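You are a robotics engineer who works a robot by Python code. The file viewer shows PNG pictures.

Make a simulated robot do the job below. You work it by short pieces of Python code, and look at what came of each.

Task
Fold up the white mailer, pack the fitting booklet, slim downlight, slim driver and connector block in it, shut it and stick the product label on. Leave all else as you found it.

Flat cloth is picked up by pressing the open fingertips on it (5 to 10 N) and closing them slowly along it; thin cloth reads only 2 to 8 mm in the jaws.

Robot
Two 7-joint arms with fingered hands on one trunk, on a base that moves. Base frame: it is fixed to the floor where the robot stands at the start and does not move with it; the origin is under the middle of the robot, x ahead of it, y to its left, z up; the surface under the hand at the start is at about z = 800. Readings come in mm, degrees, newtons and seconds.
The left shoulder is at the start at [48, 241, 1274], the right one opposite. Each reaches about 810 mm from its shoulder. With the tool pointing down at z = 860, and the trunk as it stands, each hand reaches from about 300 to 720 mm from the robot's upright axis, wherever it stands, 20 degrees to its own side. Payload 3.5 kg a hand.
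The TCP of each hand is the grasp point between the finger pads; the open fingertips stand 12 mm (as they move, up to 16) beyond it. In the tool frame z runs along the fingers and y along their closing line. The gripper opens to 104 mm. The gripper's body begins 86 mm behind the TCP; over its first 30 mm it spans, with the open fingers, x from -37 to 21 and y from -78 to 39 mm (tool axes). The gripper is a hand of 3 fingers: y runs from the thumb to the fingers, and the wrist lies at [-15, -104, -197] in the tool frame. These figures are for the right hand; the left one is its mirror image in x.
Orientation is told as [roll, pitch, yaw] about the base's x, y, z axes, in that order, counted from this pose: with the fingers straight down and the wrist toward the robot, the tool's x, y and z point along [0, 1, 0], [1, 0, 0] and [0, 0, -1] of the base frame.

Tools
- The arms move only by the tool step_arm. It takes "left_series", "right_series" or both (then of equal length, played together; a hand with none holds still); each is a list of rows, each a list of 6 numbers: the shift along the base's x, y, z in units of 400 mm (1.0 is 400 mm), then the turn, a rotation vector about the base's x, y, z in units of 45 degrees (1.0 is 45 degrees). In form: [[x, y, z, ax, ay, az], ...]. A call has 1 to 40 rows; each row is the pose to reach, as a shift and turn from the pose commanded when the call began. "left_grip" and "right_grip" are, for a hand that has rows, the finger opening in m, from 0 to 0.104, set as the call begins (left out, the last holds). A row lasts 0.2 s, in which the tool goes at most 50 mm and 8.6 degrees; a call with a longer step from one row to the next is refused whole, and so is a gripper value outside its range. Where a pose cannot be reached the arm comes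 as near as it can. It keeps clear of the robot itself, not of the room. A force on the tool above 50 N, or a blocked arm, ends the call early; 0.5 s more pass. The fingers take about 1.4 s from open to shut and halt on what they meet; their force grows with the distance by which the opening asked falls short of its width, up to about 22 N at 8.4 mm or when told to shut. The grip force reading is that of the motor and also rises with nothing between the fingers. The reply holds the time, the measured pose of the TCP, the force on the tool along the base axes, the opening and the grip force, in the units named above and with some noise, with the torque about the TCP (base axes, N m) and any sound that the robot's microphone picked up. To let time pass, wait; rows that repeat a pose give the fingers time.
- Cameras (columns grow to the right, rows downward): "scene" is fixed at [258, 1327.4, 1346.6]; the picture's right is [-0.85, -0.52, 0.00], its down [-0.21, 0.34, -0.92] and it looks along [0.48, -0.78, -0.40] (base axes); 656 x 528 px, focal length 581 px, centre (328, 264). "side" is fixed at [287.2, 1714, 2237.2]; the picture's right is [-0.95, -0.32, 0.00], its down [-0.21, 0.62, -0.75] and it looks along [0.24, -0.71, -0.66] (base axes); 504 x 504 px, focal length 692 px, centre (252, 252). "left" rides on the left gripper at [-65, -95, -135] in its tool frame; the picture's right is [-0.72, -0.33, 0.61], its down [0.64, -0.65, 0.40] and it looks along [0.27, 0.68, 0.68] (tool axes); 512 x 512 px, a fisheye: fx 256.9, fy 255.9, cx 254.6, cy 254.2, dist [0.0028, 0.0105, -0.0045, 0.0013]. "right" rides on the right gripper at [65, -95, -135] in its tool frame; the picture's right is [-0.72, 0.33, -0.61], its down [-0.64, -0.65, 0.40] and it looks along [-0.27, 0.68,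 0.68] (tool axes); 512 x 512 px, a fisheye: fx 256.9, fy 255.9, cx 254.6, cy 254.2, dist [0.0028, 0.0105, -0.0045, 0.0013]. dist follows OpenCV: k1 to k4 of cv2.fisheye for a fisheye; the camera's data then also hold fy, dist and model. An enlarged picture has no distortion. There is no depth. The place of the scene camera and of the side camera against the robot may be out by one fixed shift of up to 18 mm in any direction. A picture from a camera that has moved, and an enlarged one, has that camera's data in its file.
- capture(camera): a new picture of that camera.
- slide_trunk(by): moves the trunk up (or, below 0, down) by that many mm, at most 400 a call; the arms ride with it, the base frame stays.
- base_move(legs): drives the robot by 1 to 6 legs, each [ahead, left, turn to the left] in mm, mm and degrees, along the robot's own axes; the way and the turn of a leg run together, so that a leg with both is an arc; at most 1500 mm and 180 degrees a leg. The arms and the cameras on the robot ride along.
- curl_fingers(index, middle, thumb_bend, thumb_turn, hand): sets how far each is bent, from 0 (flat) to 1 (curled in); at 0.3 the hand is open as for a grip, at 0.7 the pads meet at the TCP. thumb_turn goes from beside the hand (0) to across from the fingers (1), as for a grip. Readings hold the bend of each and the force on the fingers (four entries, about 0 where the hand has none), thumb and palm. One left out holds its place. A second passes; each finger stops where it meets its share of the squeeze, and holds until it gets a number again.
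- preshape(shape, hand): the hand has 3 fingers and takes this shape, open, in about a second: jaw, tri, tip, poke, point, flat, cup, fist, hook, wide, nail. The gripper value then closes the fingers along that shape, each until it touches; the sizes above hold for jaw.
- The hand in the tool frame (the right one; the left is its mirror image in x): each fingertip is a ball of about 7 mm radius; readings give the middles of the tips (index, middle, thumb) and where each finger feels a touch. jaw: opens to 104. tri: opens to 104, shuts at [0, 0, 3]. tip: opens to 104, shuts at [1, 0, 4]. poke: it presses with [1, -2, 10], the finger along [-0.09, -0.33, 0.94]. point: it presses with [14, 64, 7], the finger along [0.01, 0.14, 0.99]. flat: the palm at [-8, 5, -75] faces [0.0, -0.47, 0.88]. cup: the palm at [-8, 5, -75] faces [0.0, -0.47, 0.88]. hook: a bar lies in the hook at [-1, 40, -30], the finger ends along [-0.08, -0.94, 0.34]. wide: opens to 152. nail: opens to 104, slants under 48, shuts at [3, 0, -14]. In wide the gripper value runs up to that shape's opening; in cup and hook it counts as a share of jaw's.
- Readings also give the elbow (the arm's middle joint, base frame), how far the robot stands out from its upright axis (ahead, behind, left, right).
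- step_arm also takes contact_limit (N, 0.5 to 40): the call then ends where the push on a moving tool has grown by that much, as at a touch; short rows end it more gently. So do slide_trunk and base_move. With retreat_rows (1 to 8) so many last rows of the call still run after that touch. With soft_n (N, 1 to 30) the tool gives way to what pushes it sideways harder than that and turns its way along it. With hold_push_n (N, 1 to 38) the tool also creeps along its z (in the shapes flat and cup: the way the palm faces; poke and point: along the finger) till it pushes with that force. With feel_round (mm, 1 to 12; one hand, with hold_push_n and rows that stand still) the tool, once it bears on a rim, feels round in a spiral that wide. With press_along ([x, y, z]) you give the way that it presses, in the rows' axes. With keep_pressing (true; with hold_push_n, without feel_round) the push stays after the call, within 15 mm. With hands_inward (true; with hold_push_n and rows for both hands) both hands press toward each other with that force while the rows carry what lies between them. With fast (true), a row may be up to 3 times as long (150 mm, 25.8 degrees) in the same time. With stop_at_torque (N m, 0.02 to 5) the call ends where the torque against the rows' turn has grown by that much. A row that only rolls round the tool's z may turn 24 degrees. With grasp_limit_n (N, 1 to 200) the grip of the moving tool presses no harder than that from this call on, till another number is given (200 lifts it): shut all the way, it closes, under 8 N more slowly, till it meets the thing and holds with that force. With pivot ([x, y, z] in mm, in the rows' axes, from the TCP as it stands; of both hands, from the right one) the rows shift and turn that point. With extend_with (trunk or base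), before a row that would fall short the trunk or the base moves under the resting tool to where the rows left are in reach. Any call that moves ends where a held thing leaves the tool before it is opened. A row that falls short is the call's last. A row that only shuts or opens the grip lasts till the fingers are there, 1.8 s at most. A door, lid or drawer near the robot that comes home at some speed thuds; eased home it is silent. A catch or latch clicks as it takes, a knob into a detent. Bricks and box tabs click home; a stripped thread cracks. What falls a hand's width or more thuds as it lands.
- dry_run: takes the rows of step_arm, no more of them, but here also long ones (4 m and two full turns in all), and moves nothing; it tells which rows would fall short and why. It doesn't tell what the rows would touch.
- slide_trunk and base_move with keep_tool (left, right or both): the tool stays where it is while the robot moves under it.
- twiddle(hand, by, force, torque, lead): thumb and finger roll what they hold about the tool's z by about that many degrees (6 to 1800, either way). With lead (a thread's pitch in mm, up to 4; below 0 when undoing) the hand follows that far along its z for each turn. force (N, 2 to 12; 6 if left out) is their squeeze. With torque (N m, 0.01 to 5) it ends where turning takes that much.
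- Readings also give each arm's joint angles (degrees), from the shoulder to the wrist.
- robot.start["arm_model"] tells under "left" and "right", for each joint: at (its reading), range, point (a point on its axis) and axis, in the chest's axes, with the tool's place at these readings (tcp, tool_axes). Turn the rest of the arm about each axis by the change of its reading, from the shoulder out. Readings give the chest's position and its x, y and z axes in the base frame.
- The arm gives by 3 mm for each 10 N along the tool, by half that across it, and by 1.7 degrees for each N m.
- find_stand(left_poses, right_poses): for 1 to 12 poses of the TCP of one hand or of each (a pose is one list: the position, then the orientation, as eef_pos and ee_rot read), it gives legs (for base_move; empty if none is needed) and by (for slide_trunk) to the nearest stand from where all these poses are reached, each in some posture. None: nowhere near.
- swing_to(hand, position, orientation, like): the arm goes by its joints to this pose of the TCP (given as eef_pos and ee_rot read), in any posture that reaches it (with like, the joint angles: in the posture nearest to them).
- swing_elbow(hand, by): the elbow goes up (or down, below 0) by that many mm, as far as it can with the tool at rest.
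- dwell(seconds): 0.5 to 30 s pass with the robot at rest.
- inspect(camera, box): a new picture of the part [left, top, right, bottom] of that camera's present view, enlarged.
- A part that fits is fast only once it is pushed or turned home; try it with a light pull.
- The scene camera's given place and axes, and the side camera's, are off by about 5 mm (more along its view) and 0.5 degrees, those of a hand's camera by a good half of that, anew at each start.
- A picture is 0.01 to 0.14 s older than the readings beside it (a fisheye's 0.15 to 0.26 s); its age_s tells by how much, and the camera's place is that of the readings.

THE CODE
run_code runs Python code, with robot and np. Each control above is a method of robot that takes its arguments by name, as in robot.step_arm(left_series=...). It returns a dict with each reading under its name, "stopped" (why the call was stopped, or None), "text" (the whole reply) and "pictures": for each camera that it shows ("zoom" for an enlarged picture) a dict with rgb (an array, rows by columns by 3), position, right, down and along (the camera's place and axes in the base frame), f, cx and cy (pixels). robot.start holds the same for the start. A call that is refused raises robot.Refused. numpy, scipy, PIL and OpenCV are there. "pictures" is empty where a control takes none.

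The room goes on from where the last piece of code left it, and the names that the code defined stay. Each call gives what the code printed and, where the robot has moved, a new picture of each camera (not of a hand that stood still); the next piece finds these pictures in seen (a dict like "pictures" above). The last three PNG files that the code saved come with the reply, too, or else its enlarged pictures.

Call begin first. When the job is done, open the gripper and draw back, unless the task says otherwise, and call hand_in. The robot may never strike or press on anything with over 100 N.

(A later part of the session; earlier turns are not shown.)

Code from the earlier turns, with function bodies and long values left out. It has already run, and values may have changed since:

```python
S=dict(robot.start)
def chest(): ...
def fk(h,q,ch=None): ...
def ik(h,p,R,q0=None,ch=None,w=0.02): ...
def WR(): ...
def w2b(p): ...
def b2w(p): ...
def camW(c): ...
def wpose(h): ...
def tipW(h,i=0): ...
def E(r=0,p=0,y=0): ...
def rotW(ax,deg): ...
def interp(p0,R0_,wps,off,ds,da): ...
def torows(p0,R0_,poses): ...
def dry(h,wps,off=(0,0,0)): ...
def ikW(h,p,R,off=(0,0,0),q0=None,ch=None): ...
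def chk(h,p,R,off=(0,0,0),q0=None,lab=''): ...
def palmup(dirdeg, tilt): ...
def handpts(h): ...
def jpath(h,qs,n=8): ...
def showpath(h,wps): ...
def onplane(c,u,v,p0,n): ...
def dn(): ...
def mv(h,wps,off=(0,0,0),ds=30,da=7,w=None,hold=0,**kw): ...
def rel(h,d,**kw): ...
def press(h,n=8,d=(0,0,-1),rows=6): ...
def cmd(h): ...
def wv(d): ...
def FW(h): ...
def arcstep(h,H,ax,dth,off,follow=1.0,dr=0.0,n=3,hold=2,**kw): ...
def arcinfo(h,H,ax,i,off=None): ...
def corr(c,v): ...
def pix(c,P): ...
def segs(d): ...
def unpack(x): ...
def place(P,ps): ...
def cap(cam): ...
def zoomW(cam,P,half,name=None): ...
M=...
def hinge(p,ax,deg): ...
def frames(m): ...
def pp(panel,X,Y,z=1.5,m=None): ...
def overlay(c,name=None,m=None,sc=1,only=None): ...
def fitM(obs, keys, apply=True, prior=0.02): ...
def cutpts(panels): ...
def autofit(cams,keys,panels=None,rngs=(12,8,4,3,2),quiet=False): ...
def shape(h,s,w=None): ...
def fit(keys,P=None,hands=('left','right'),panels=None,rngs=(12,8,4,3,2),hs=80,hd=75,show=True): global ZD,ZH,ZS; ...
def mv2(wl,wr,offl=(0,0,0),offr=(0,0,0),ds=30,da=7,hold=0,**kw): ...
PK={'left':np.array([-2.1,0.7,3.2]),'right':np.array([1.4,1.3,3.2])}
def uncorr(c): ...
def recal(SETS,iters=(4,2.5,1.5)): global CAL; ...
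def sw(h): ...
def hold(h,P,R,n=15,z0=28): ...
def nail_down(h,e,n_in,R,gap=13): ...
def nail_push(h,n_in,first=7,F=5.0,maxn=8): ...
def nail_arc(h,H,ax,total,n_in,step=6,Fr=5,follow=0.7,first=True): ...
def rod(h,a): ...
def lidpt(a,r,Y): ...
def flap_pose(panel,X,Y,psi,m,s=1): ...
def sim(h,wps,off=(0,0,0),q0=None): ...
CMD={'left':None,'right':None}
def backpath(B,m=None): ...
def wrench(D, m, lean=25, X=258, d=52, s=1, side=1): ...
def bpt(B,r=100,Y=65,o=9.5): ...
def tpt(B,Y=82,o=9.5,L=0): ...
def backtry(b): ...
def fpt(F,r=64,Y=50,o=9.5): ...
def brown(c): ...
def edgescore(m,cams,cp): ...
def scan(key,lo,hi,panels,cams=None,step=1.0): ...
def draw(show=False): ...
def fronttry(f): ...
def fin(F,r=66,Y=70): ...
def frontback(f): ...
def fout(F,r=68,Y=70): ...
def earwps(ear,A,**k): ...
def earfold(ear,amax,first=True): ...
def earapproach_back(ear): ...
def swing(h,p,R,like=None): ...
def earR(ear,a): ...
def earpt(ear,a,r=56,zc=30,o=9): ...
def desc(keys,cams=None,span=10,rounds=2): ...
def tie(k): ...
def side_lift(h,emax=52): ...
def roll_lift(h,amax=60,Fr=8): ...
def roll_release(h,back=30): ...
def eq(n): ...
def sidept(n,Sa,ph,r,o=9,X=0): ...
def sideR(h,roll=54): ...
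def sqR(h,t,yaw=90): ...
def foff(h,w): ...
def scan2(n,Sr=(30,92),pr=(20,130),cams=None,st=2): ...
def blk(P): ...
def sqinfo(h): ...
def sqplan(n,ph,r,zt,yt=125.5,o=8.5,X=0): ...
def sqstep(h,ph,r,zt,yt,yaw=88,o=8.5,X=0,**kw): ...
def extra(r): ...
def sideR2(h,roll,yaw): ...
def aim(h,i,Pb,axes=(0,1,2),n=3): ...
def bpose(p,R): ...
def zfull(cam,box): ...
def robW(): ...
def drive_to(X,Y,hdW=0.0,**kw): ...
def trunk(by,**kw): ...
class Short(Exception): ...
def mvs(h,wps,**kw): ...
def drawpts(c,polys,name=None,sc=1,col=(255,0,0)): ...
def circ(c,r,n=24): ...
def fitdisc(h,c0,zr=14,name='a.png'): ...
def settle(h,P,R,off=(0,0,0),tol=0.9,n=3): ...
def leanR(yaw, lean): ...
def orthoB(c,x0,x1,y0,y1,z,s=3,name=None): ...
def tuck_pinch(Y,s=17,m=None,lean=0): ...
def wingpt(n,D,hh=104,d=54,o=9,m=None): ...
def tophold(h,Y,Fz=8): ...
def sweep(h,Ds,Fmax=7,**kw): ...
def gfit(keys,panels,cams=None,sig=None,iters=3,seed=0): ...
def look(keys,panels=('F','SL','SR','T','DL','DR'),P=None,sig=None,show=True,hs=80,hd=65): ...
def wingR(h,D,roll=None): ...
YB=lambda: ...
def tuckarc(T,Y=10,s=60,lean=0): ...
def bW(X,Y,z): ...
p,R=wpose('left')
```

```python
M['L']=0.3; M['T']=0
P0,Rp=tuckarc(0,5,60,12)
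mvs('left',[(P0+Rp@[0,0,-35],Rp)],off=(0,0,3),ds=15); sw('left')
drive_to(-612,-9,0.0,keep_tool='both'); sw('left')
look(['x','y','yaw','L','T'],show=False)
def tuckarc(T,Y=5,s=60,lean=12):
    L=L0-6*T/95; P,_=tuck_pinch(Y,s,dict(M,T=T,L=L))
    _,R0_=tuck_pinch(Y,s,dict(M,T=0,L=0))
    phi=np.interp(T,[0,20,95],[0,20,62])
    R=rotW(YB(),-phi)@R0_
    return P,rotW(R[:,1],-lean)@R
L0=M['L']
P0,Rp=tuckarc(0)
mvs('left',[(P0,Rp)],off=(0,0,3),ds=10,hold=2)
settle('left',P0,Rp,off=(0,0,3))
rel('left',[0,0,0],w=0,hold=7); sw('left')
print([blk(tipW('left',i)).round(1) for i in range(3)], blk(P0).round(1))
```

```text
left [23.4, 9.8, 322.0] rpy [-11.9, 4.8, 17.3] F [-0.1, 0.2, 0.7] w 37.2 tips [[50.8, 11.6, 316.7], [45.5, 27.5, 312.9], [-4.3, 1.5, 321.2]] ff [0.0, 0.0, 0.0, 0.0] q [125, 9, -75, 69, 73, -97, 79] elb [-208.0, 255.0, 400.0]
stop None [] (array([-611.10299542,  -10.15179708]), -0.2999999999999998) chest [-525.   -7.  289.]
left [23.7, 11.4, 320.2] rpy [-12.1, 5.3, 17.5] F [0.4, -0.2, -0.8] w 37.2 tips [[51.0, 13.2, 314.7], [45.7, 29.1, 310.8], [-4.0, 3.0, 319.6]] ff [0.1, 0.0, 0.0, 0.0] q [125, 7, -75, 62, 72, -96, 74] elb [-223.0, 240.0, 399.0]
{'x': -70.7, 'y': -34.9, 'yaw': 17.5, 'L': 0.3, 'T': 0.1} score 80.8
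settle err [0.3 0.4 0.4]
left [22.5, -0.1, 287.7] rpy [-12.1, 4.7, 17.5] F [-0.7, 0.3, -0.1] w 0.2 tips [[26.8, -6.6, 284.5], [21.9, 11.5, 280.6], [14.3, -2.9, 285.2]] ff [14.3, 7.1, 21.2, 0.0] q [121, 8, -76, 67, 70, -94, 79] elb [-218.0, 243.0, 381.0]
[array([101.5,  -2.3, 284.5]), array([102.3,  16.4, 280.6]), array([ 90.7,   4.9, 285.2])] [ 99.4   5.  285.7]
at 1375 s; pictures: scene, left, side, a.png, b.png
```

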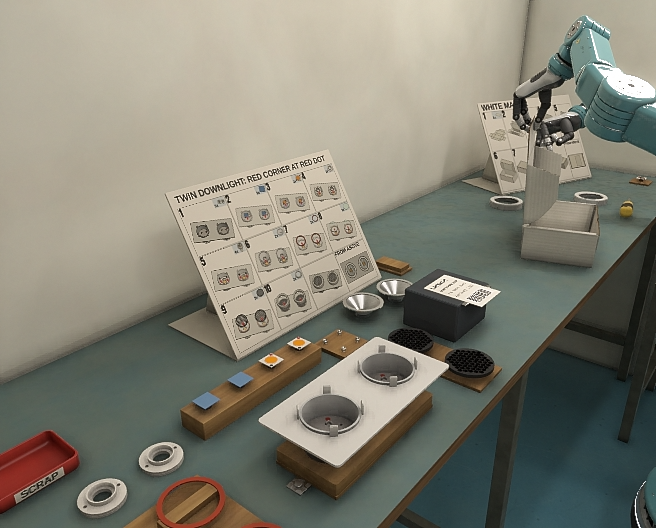

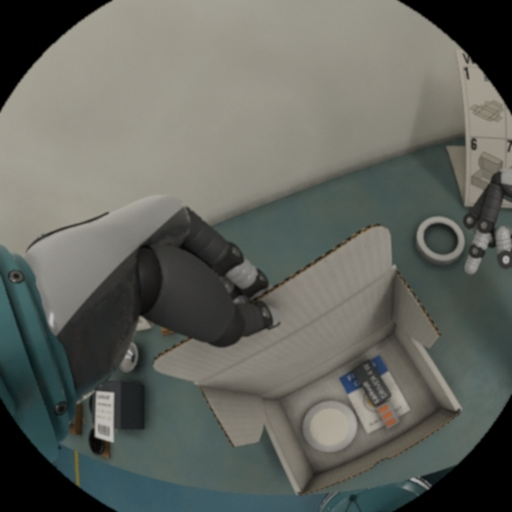

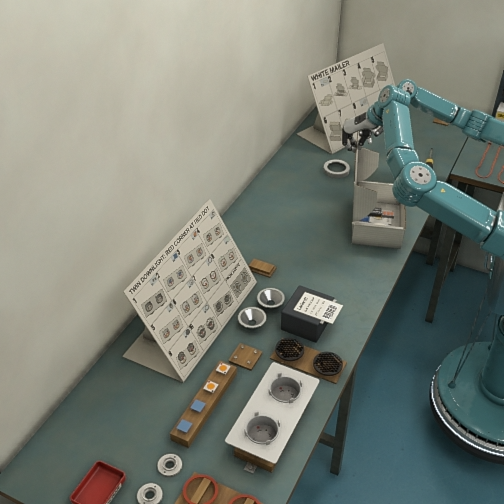

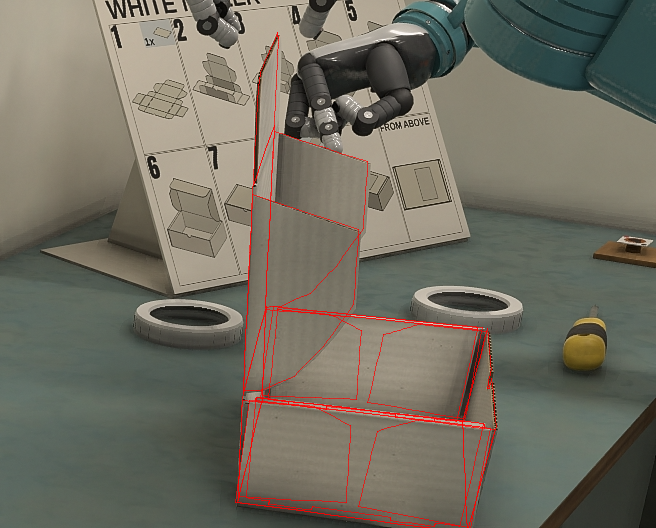

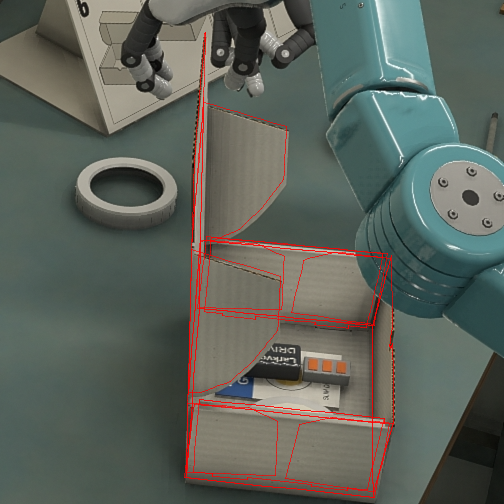

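```python
p,R=wpose('left'); CMD['left']=None
Cc=((tipW('left',0)+tipW('left',1))/2+tipW('left',2))/2; offp=R.T@(Cc-p); print(offp)
dP=Cc-tuckarc(0,5,58)[0]; print(dP)
def tfold(Ts,Fmax=12):
    for T in Ts:
        P,R=tuckarc(T,5,58)
        mvs('left',[(P+dP+[0,0,-0.8],R)],off=offp,ds=5,da=4,hold=2)
        print(T,(frames(M)['floor'][:3,:3].T@FW('left')).round(1),S['left_finger forces'],S['left_grip_width'],[round(v) for v in S['left_joint angles']])
        if np.linalg.norm(FW('left'))>Fmax: raise Short('force')
try: tfold([8,16,24,34,45])
except Short as e: print(e)
M['T']=45; M['L']=L0-3
look(['x','y','yaw','L','T'])
```

```text
[ 1.625 -2.725  3.8  ]
[-3.14728229  0.01246974  0.15598789]
8 [-0.4  0.3 -0.3] [14.7, 6.8, 0.0, 0.0, 21.5, 0.0] 0.2 [121, 10, -78, 77, 64, -94, 85]
16 [-0.1 -1.6  1.2] [15.9, 6.8, 0.0, 0.0, 22.6, 0.0] 0.2 [123, 11, -82, 86, 60, -93, 91]
24 [-0.6  0.8  5.5] [16.8, 7.4, 0.0, 0.0, 23.9, 0.0] 0.2 [124, 12, -84, 92, 55, -94, 96]
34 [-0.4 -1.6 11.4] [17.3, 8.7, 0.0, 0.1, 24.7, 0.0] 0.2 [124, 12, -86, 98, 50, -96, 100]
45 [-0.8 -0.2 13.8] [19.6, 8.6, 0.1, 0.0, 24.9, 0.1] 0.2 [124, 12, -88, 103, 43, -99, 105]
force
{'x': -70.0, 'y': -34.7, 'yaw': 17.5, 'L': -0.7, 'T': 40.9} score 70.9
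at 1380 s; pictures: scene, left, side, a.png, b.png, c.png
```

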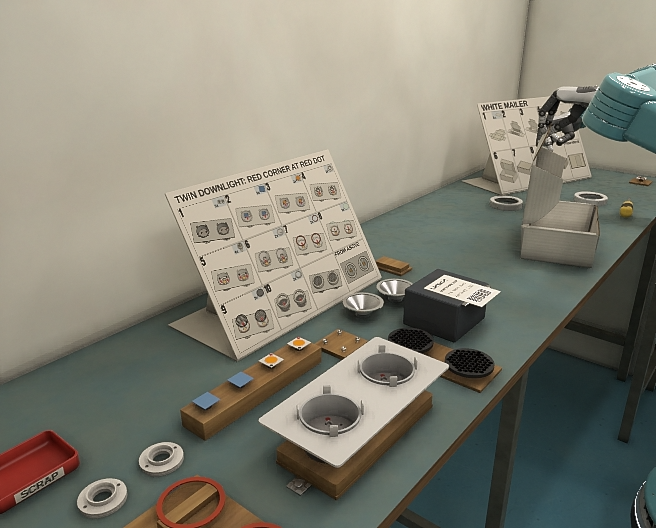

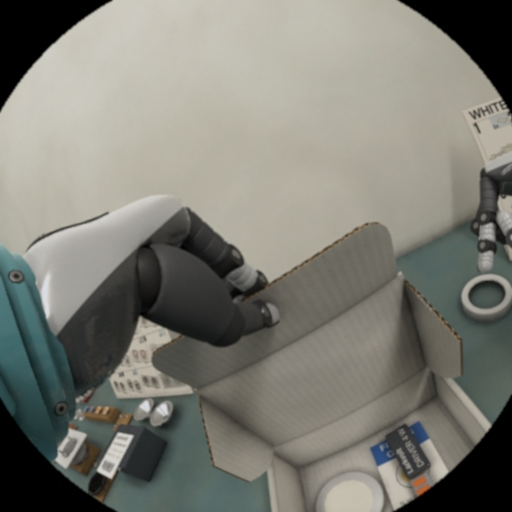

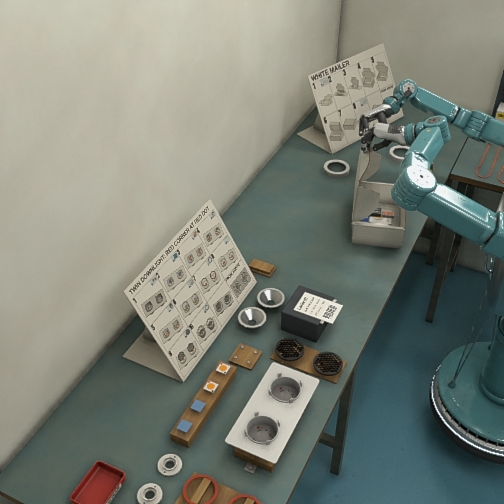

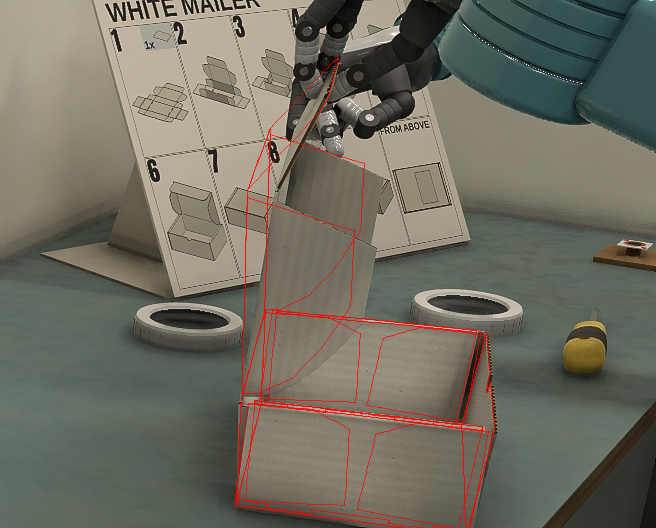

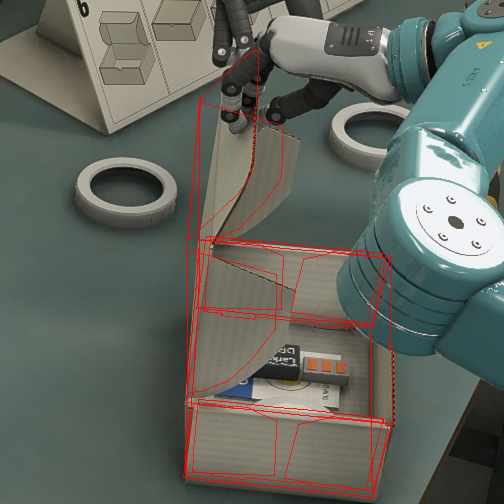

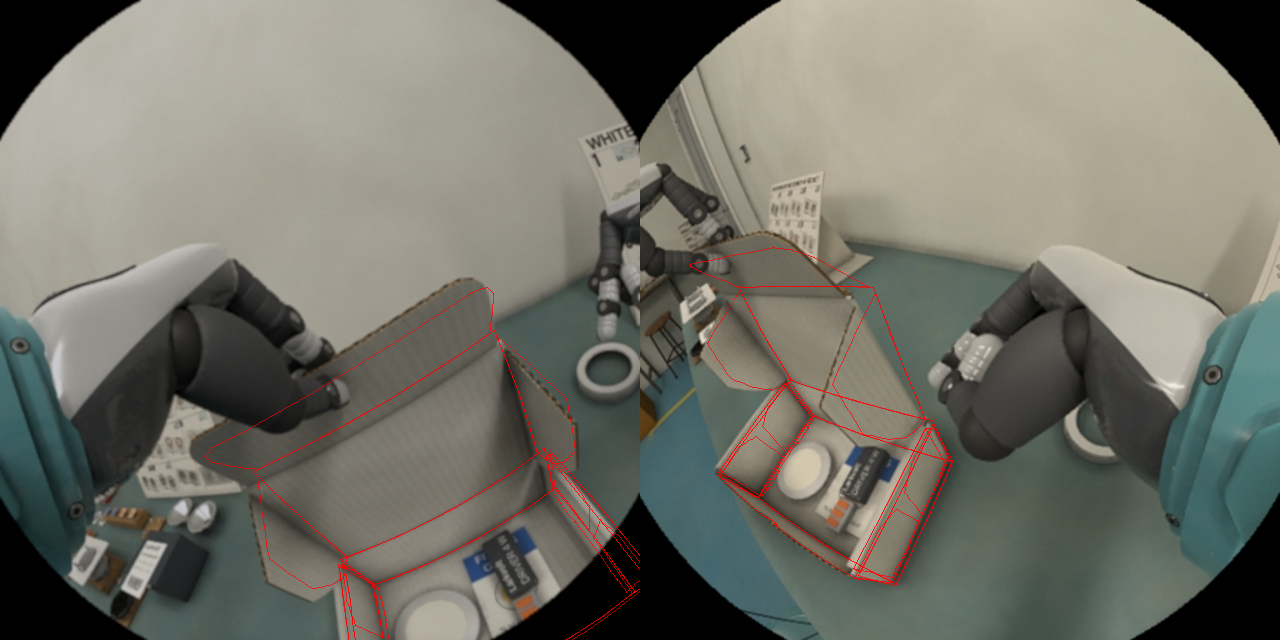

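```python
M.update(L=8,T=21); gfit(['L','T'],['T','DL','DR']); 
try: tfold([50,55,62],Fmax=17)
except Short as e: print(e)
def solveLT(Pw,s=58):
    from scipy.optimize import least_squares as ls
    f=lambda x: (blk(tuck_pinch(5,s,dict(M,L=x[0],T=x[1]))[0])-blk(Pw))[[0,2]]
    return ls(f,[0,60]).x
Cc=((tipW('left',0)+tipW('left',1))/2+tipW('left',2))/2
print(solveLT(Cc-dP))
M['L'],M['T']=solveLT(Cc-dP)
look(['L','T'],sig=1.5)
```

```text
{'L': 7.1, 'T': 15.8} score 50.7
50 [-2.3 -0.3 15.8] [19.2, 9.5, 0.1, 0.0, 23.6, 0.0] 0.2 [124, 11, -90, 105, 40, -100, 106]
55 [-1.3  0.2 13.6] [18.5, 10.5, 0.0, 0.0, 22.6, 0.0] 0.2 [124, 11, -92, 107, 37, -101, 109]
62 [-1.5  0.3  9.6] [18.7, 10.4, 0.1, 0.0, 22.6, 0.0] 0.2 [123, 10, -95, 109, 33, -103, 111]
[-1.12261898 51.53959865]
{'L': 1.6, 'T': 47.8} score 87.6
at 1383 s; pictures: scene, left, side, a.png, b.png, c.png
```

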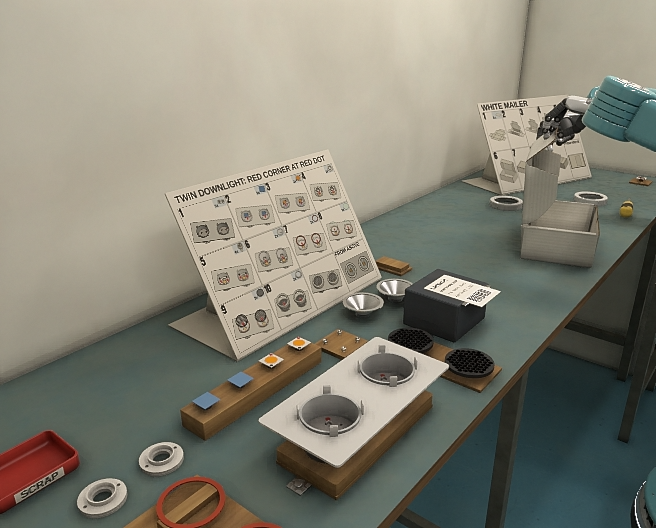

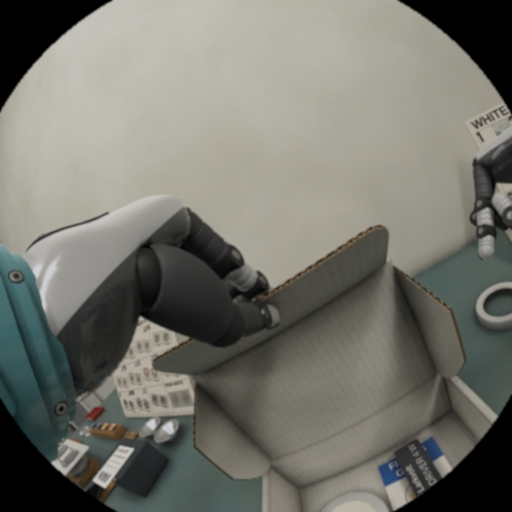

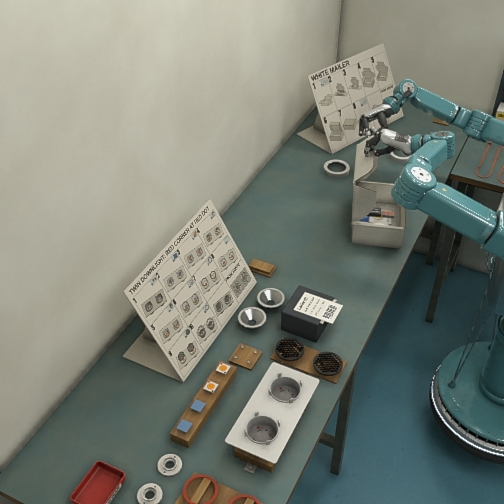

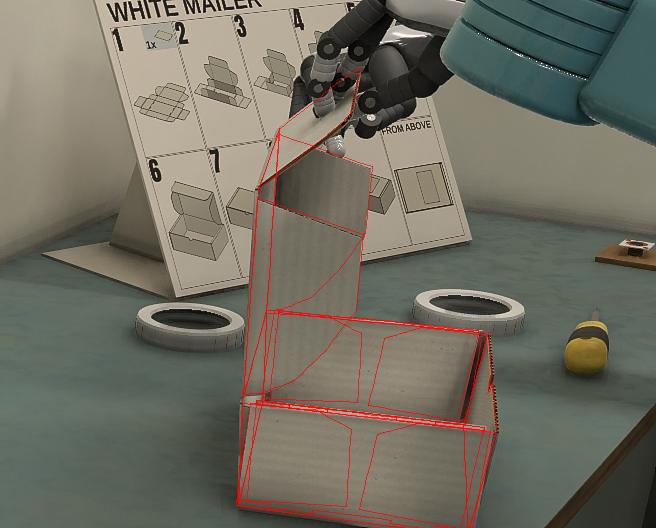

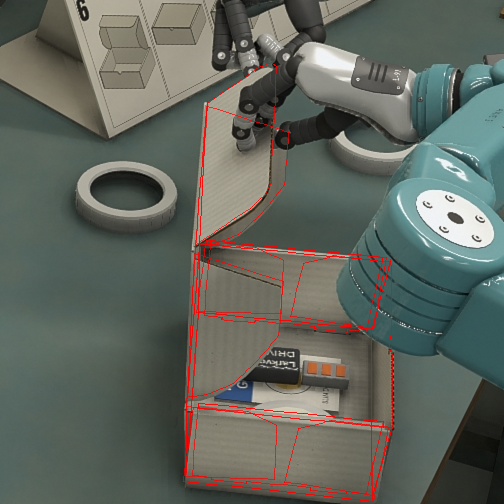

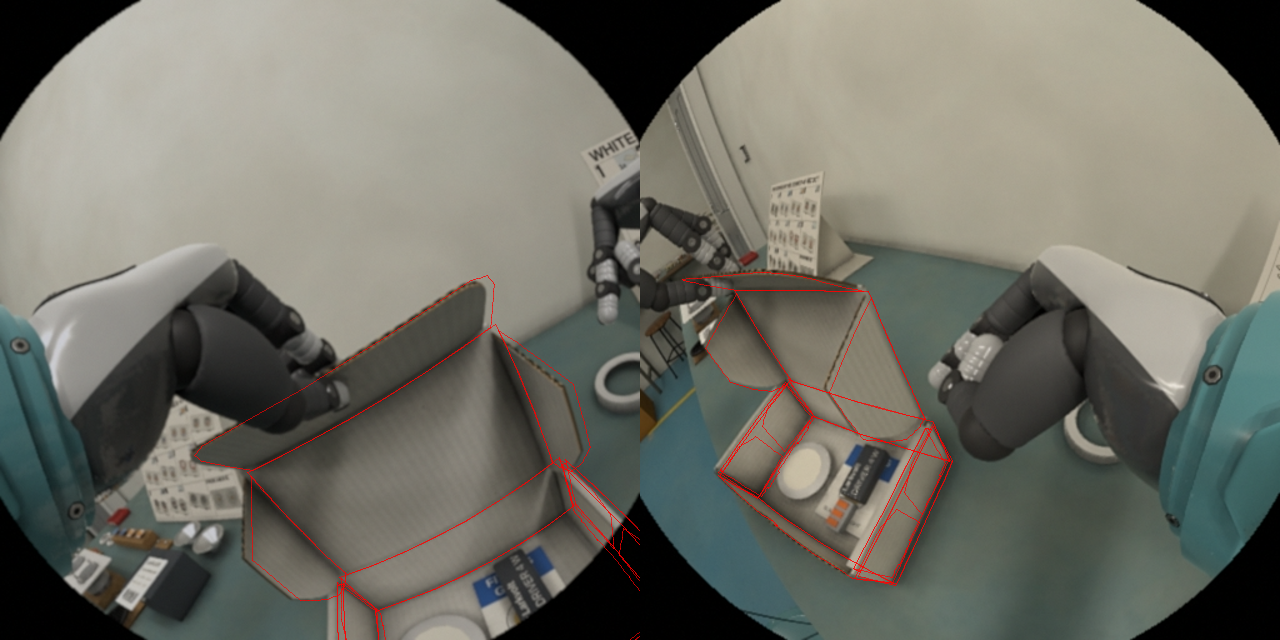

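```python
try: tfold([70,78,86,95],Fmax=14)
except Short as e: print(e)
Cc=((tipW('left',0)+tipW('left',1))/2+tipW('left',2))/2
print(solveLT(Cc-dP))
M['L'],M['T']=solveLT(Cc-dP); M['y']=-31
look(['x','y','yaw','L','T'],sig=1.2)
```

```text
70 [-0.7  0.1  9.6] [18.5, 11.7, 0.0, 0.1, 23.1, 0.0] 0.2 [122, 9, -98, 111, 28, -105, 114]
78 [-0.5  1.3  8.3] [18.6, 12.6, 0.0, 0.1, 23.5, 0.1] 0.2 [122, 7, -103, 112, 24, -107, 116]
86 [-1.1 -0.2  9.5] [17.6, 15.4, 0.0, 0.0, 24.2, 0.0] 0.2 [122, 6, -106, 113, 18, -110, 119]
95 [-0.7 -2.6 11.3] [17.6, 18.3, 0.0, 0.0, 24.9, 0.1] 0.2 [121, 4, -111, 113, 13, -113, 120]
[-4.54823706 87.94096233]
{'x': -71.2, 'y': -28.5, 'yaw': 17.6, 'L': -2.0, 'T': 86.4} score 86.5
at 1388 s; pictures: scene, left, side, a.png, b.png, c.png
```

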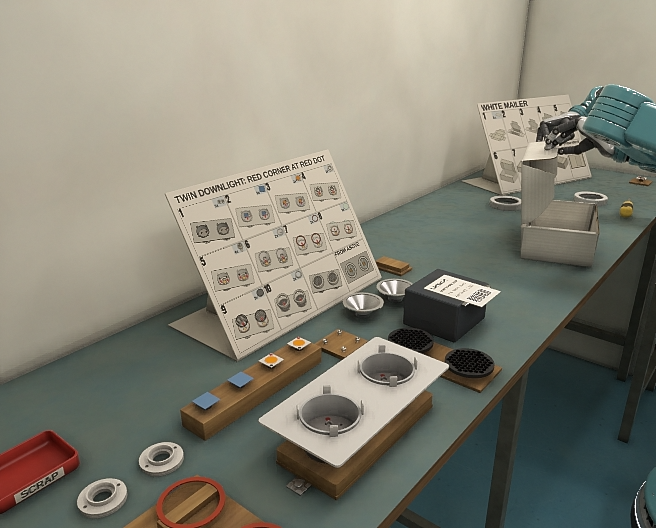

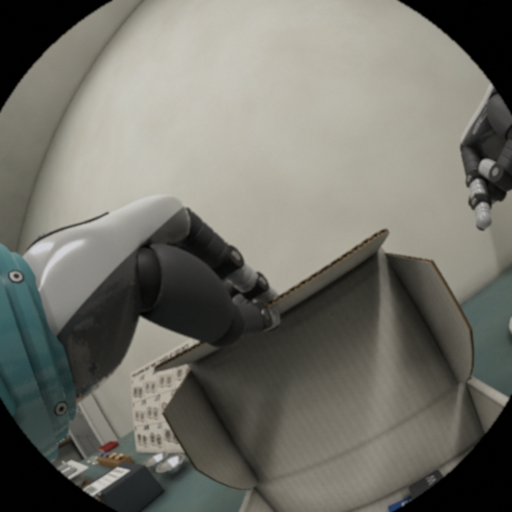

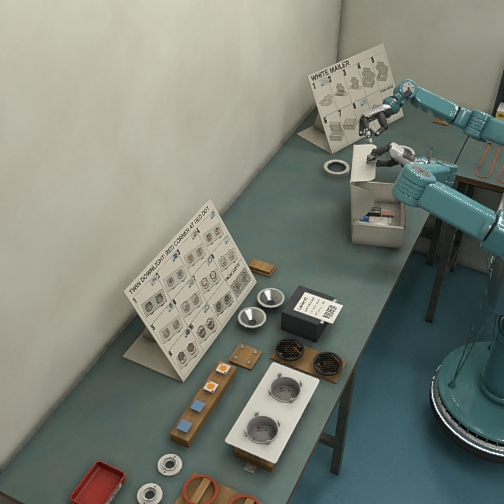

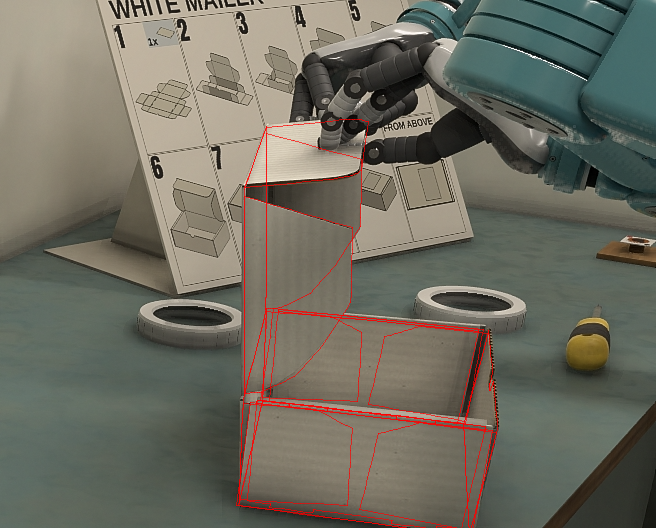

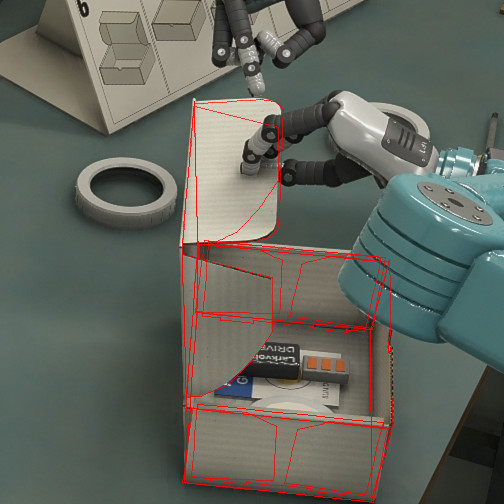

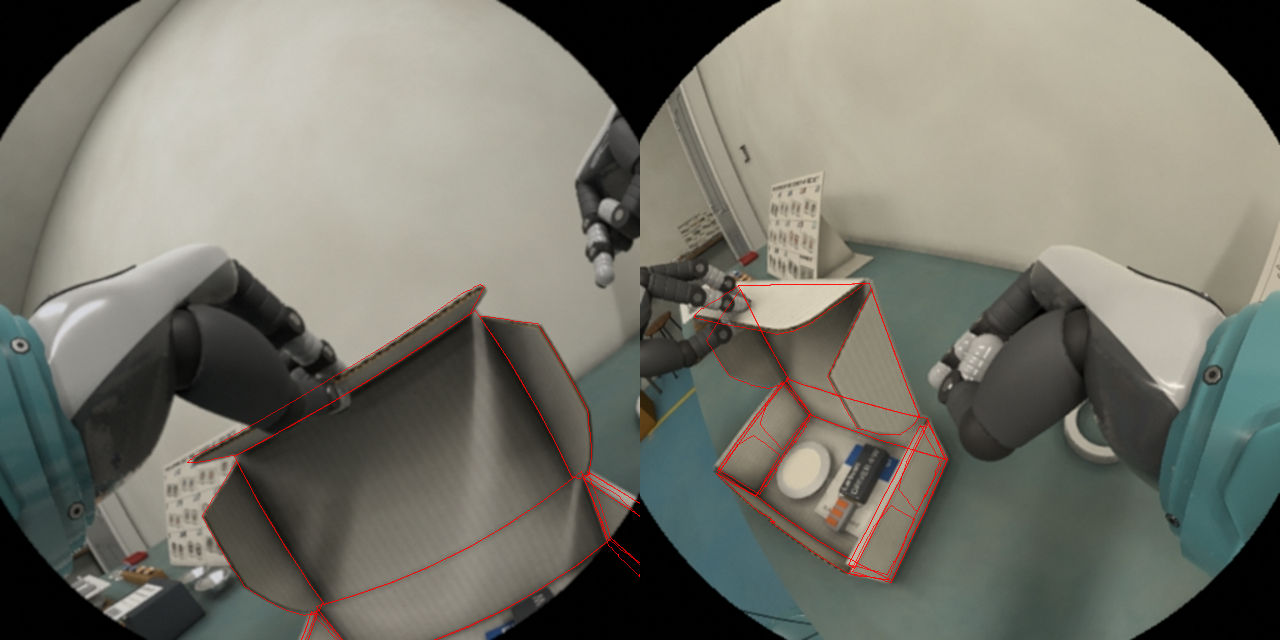

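```python
Msave=dict(M); M.update(x=-70.7,y=-34.9,yaw=17.5)
try: tfold([86,76,66,58],Fmax=14)
except Short as e: print(e)
M.update(Msave)
rel('left',[0,0,0],w=45,hold=5); sw('left')
p,R=cmd('left')
mvs('left',[(p+R@[0,0,-45],R)],ds=15)
M.update(L=0,T=52)
look(['x','y','yaw','L','T'],sig=1.3)
```

```text
86 [ 1.2 -1.7  7.4] [18.9, 12.4, 0.0, 0.1, 24.1, 0.0] 0.2 [123, 6, -106, 114, 19, -110, 119]
76 [-0.5  0.2  4.3] [18.1, 9.9, 0.1, 0.0, 23.5, 0.1] 0.2 [123, 8, -102, 112, 25, -107, 116]
66 [-0.3  0.1  3.4] [17.1, 9.3, 0.1, 0.0, 23.5, 0.0] 0.2 [123, 9, -97, 110, 31, -104, 112]
58 [-0.9  0.9  2.7] [15.7, 9.6, 0.0, 0.0, 23.5, 0.0] 0.2 [123, 10, -94, 108, 36, -102, 110]
left [-18.2, -12.8, 267.4] rpy [-11.8, -35.9, 17.6] F [-0.6, -0.9, 0.1] w 43.2 tips [[7.7, -11.7, 282.6], [4.7, 4.7, 280.7], [-39.7, -19.8, 246.7]] ff [0.1, 0.0, 0.0, 0.0] q [123, 10, -94, 108, 36, -101, 110] elb [-222.0, 260.0, 382.0]
{'x': -72.4, 'y': -28.2, 'yaw': 17.4, 'L': -0.7, 'T': 56.4} score 93.7
at 1396 s; pictures: scene, left, side, a.png, b.png, c.png
```

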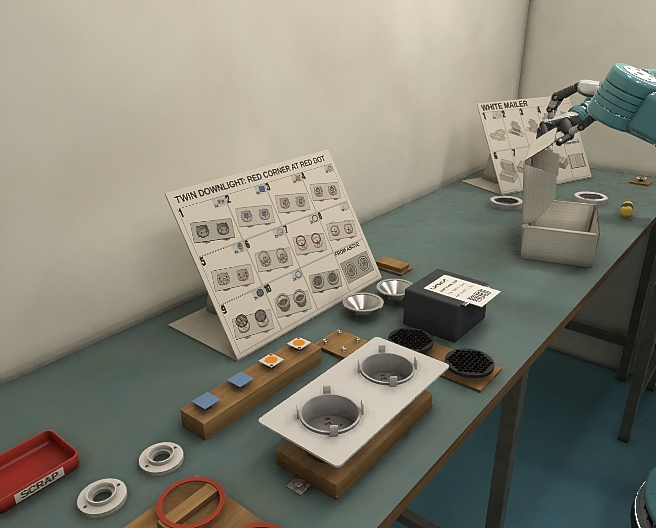

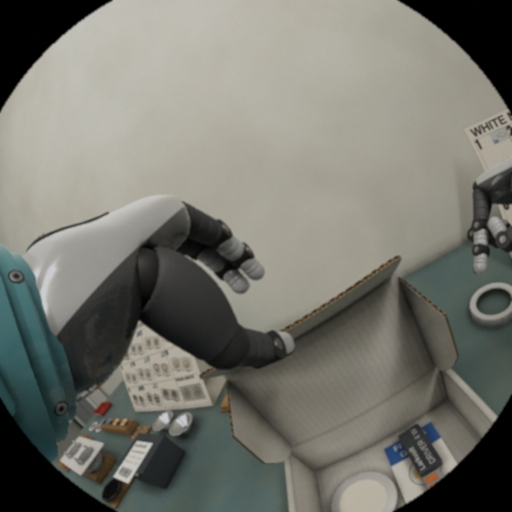

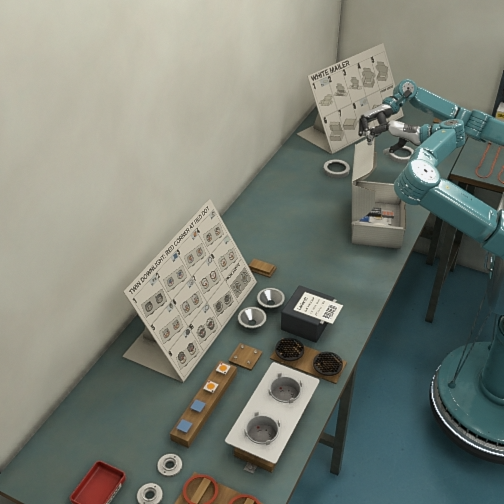

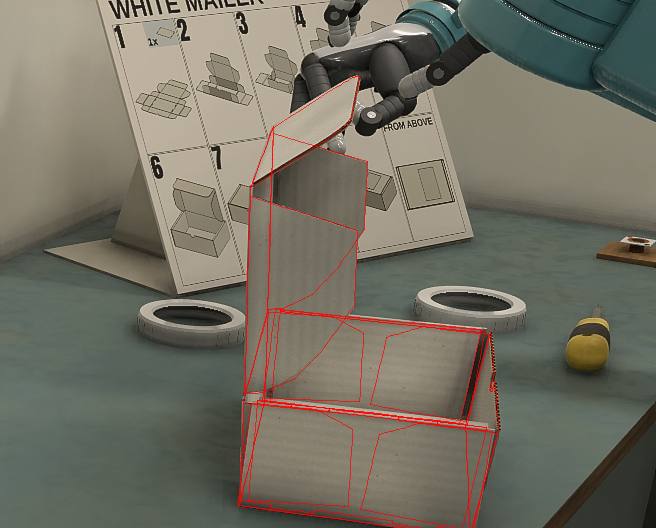

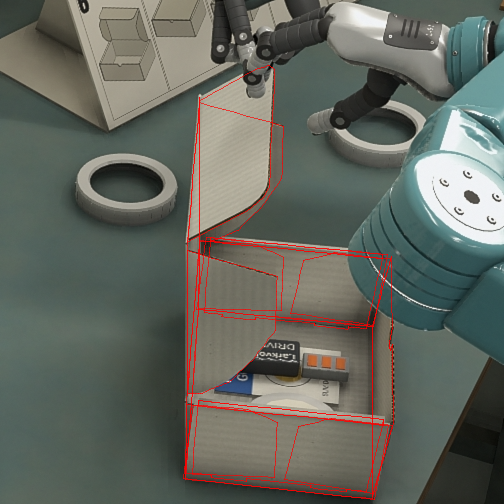

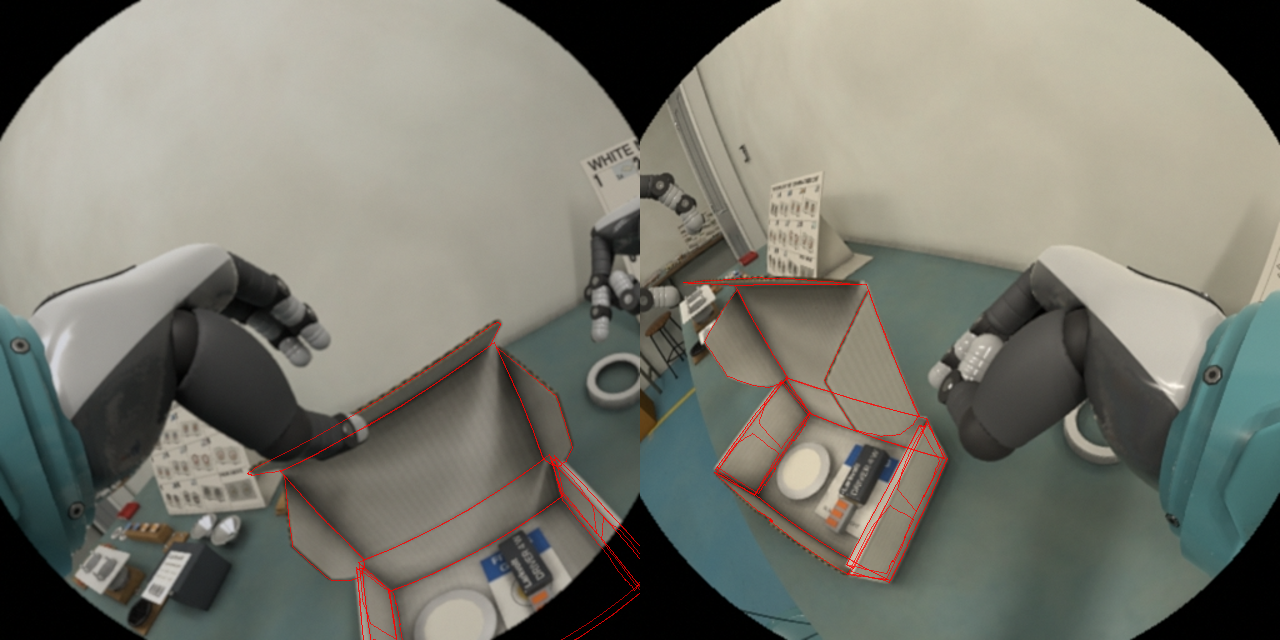

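```python
p,R=cmd('left')
mvs('left',[(p+[0,0,45],R)],ds=15,w=70,hold=2)
print(S['left_fingertips'])
TH=np.array(S['left_fingertips'][2]); FI=(np.array(S['left_fingertips'][0])+np.array(S['left_fingertips'][1]))/2
from scipy.optimize import brentq
def closepose(L,T,Y=-35,d=47,gap=3,pmax=0,lean=0,o=8):
    m=dict(M,L=L,T=T); P=pp('T',301+d,Y,1.5-o,m); Lf=frames(m)['L']
    Rf=lambda pit: rotW(YB(),pit)@rotW([0,0,1],M['yaw'])@rod('left',lean)
    g=lambda pit: -(Lf[:3,2]@(P+Rf(pit)@(FI-TH)-Lf[:3,3])-1.5)-o-gap
    pit=pmax if g(pmax)>0 else brentq(g,-70,pmax)
    return P,Rf(pit),pit
path=[(0,56),(12,61),(23,66),(30,70),(45,72),(53,78),(58,88),(62,98),(67,98),(75,96)]
print([round(closepose(*a)[2],1) for a in path])
sim('left',[closepose(*a)[:2] for a in path],off=TH)
Rb=rotW([0,0,1],M['yaw']+15)@rod('right',58)
for X in (120,91): chk('right',bW(X,-100,60),Rb,PK['right'])
print([blk(bW(91,-100,60)+Rb@(np.array(t)-PK['right'])).round(0) for t in S['right_fingertips']], blk(bW(91,-100,60)+Rb@(np.array([0,-55,-70])-PK['right'])).round(0))
```

```text
[[-6.7, 42.4, 3.6], [11.1, 42.5, 3.3], [-0.2, -42.6, 3.2]]
[0, 0, 0, 0, 0, 0, -5.9, -10.8, -15.8, -23.7]
[ -1. -42. 262.] [ 0.  0. 17.] err 0.0 0.0 q [122.  -7. -81.  49.  64. -95.  70.] elb [-226.  167.  379.] wr [-65. -46. 462.]
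[-39. -54. 250.] [ 0.  0. 17.] err 0.0 0.0 q [ 121.   -4.  -81.   63.   64. -100.   79.] elb [-221.  184.  376.] wr [-102.  -58.  451.]
[-70. -64. 232.] [ 0.  0. 17.] err 0.0 0.0 q [ 119.   -3.  -81.   73.   65. -103.   87.] elb [-217.  191.  368.] wr [-134.  -68.  433.]
[-88. -70. 217.] [ 0.  0. 17.] err 0.0 0.0 q [ 118.   -2.  -82.   78.   65. -104.   92.] elb [-215.  193.  361.] wr [-151.  -74.  417.]
[-118.  -79.  182.] [ 0.  0. 17.] err 0.0 0.0 q [ 115.   -2.  -83.   86.   64. -106.  100.] elb [-211.  193.  343.] wr [-181.  -83.  382.]
[-128.  -82.  157.] [ 0.  0. 17.] err 0.0 0.0 q [ 112.   -2.  -85.   89.   62. -106.  103.] elb [-209.  192.  330.] wr [-192.  -86.  357.]
[-129.  -83.  136.] [ 0. -6. 17.] err 0.0 0.0 q [ 112.   -3.  -89.   93.   57. -106.  108.] elb [-209.  187.  325.] wr [-212.  -93.  330.]
[-127.  -82.  120.] [  0. -11.  17.] err 0.0 0.0 q [ 111.   -4.  -93.   95.   53. -107.  111.] elb [-209.  182.  320.] wr [-225.  -97.  306.]
[-129.  -83.  107.] [  0. -16.  17.] err 0.0 0.0 q [ 111.   -6.  -96.   97.   49. -108.  115.] elb [-210.  174.  316.] wr [-243. -102.  283.]
[-133.  -84.   86.] [  0. -24.  17.] err 0.0 0.0 q [ 110.   -9. -102.   99.   44. -112.  121.] elb [-213.  157.  308.] wr [-269. -110.  245.]
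 right err 7.2 3.1 q [ 87.   8. -48.  11. 114. -75. -25.] elbow [-212. -271.  218.] wrist [  60. -293.  156.]
 right err 0.0 0.0 q [ 81.  15. -43.  29. 110. -76. -17.] elbow [-227. -307.  186.] wrist [  51. -304.  152.]
[array([  91., -100.,   61.]), array([  98., -148.,   78.]), array([  95., -135.,   87.])] [  53. -175.   98.]
at 1397 s; pictures: scene, left, side
```

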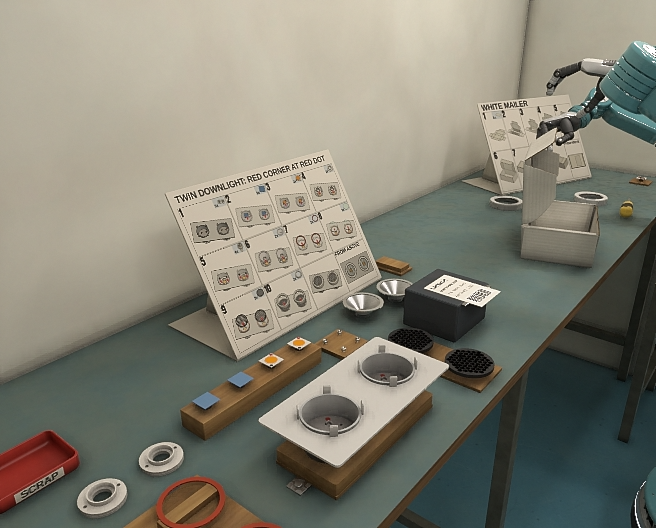

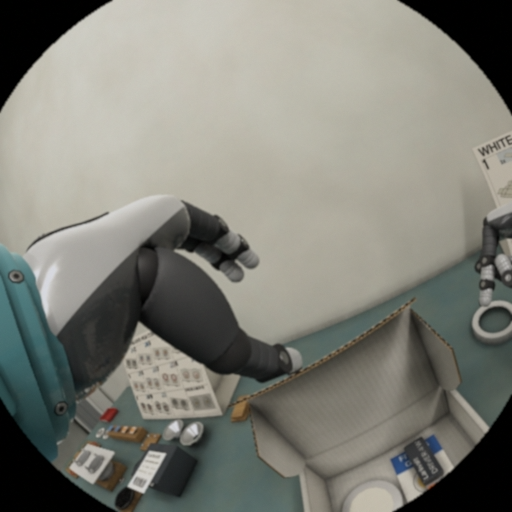

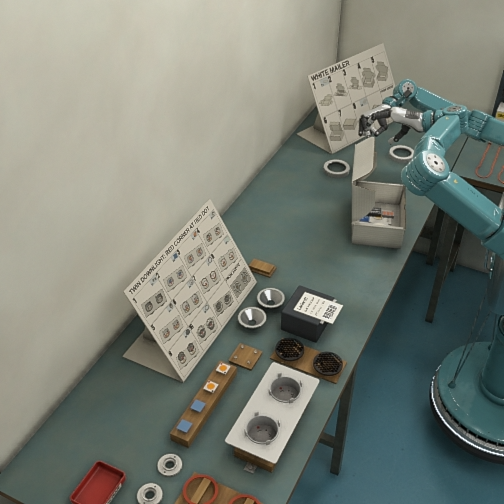

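```python
Rb=rotW([0,0,1],M['yaw']+8)@rod('right',57)
CMD['right']=None
wr=[(bW(100,-180,130),Rb),(bW(104,-140,75),Rb),(bW(103,-98,60),Rb),(bW(91,-98,60),Rb)]
sim('right',wr,PK['right'])
mvs('right',wr[:3],off=PK['right'],ds=15)
mvs('right',wr[3:],off=PK['right'],ds=5,hold=2); sw('right'); print(blk(tipW('right',0)))
P,R,_=closepose(0,56)
p,Rc=cmd('left')
mvs('left',[(p+Rc@TH+[0,0,45],None),(P+[0,0,50],R),(P+[0,0,8],R)],off=TH,ds=15,hold=2); sw('left')
look(['x','y','yaw','L','T'])
```

```text
[  77. -170.  130.] [57.  0. 25.] err 0.1 0.0 q [ 91.  19. -42.  18. 109. -81. -16.] elb [-218. -326.  241.] wr [  57. -375.  225.]
[  69. -131.   75.] [57.  0. 25.] err 0.0 0.0 q [ 82.  19. -42.  30. 109. -73. -13.] elb [-229. -327.  193.] wr [  49. -336.  170.]
[ 55. -91.  60.] [57.  0. 25.] err 0.0 0.0 q [ 76.  20. -44.  43. 107. -66.  -6.] elb [-242. -331.  165.] wr [  36. -296.  155.]
[ 44. -94.  60.] [57.  0. 25.] err 0.0 0.0 q [ 73.  23. -44.  50. 107. -65.  -3.] elb [-251. -346.  155.] wr [  24. -300.  155.]
right [43.6, -97.0, 60.4] rpy [57.1, 0.1, 25.5] F [0.8, 0.9, -0.3] w 0.0 tips [[43.7, -93.4, 60.8], [58.4, -139.0, 78.4], [53.7, -126.8, 87.4]] ff [0.1, 0.0, 0.8, 0.1] q [73, 24, -45, 51, 108, -64, -3] elb [-253.0, -350.0, 155.0]
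[ 91.18704446 -96.9847113   60.80247245]
left [41.0, -28.5, 269.9] rpy [-0.1, -0.1, 17.3] F [-0.5, 0.0, -0.3] w 69.8 tips [[83.5, -22.3, 266.4], [78.3, -5.3, 266.7], [0.4, -41.4, 266.6]] ff [0.0, 0.1, 0.0, 0.1] q [127, -7, -90, 48, 74, -91, 70] elb [-235.0, 168.0, 398.0]
{'x': -81.4, 'y': -28.2, 'yaw': 15.0, 'L': -0.7, 'T': 56.3} score 98.2
at 1407 s; pictures: scene, right, left, side, a.png, b.png, c.png
```

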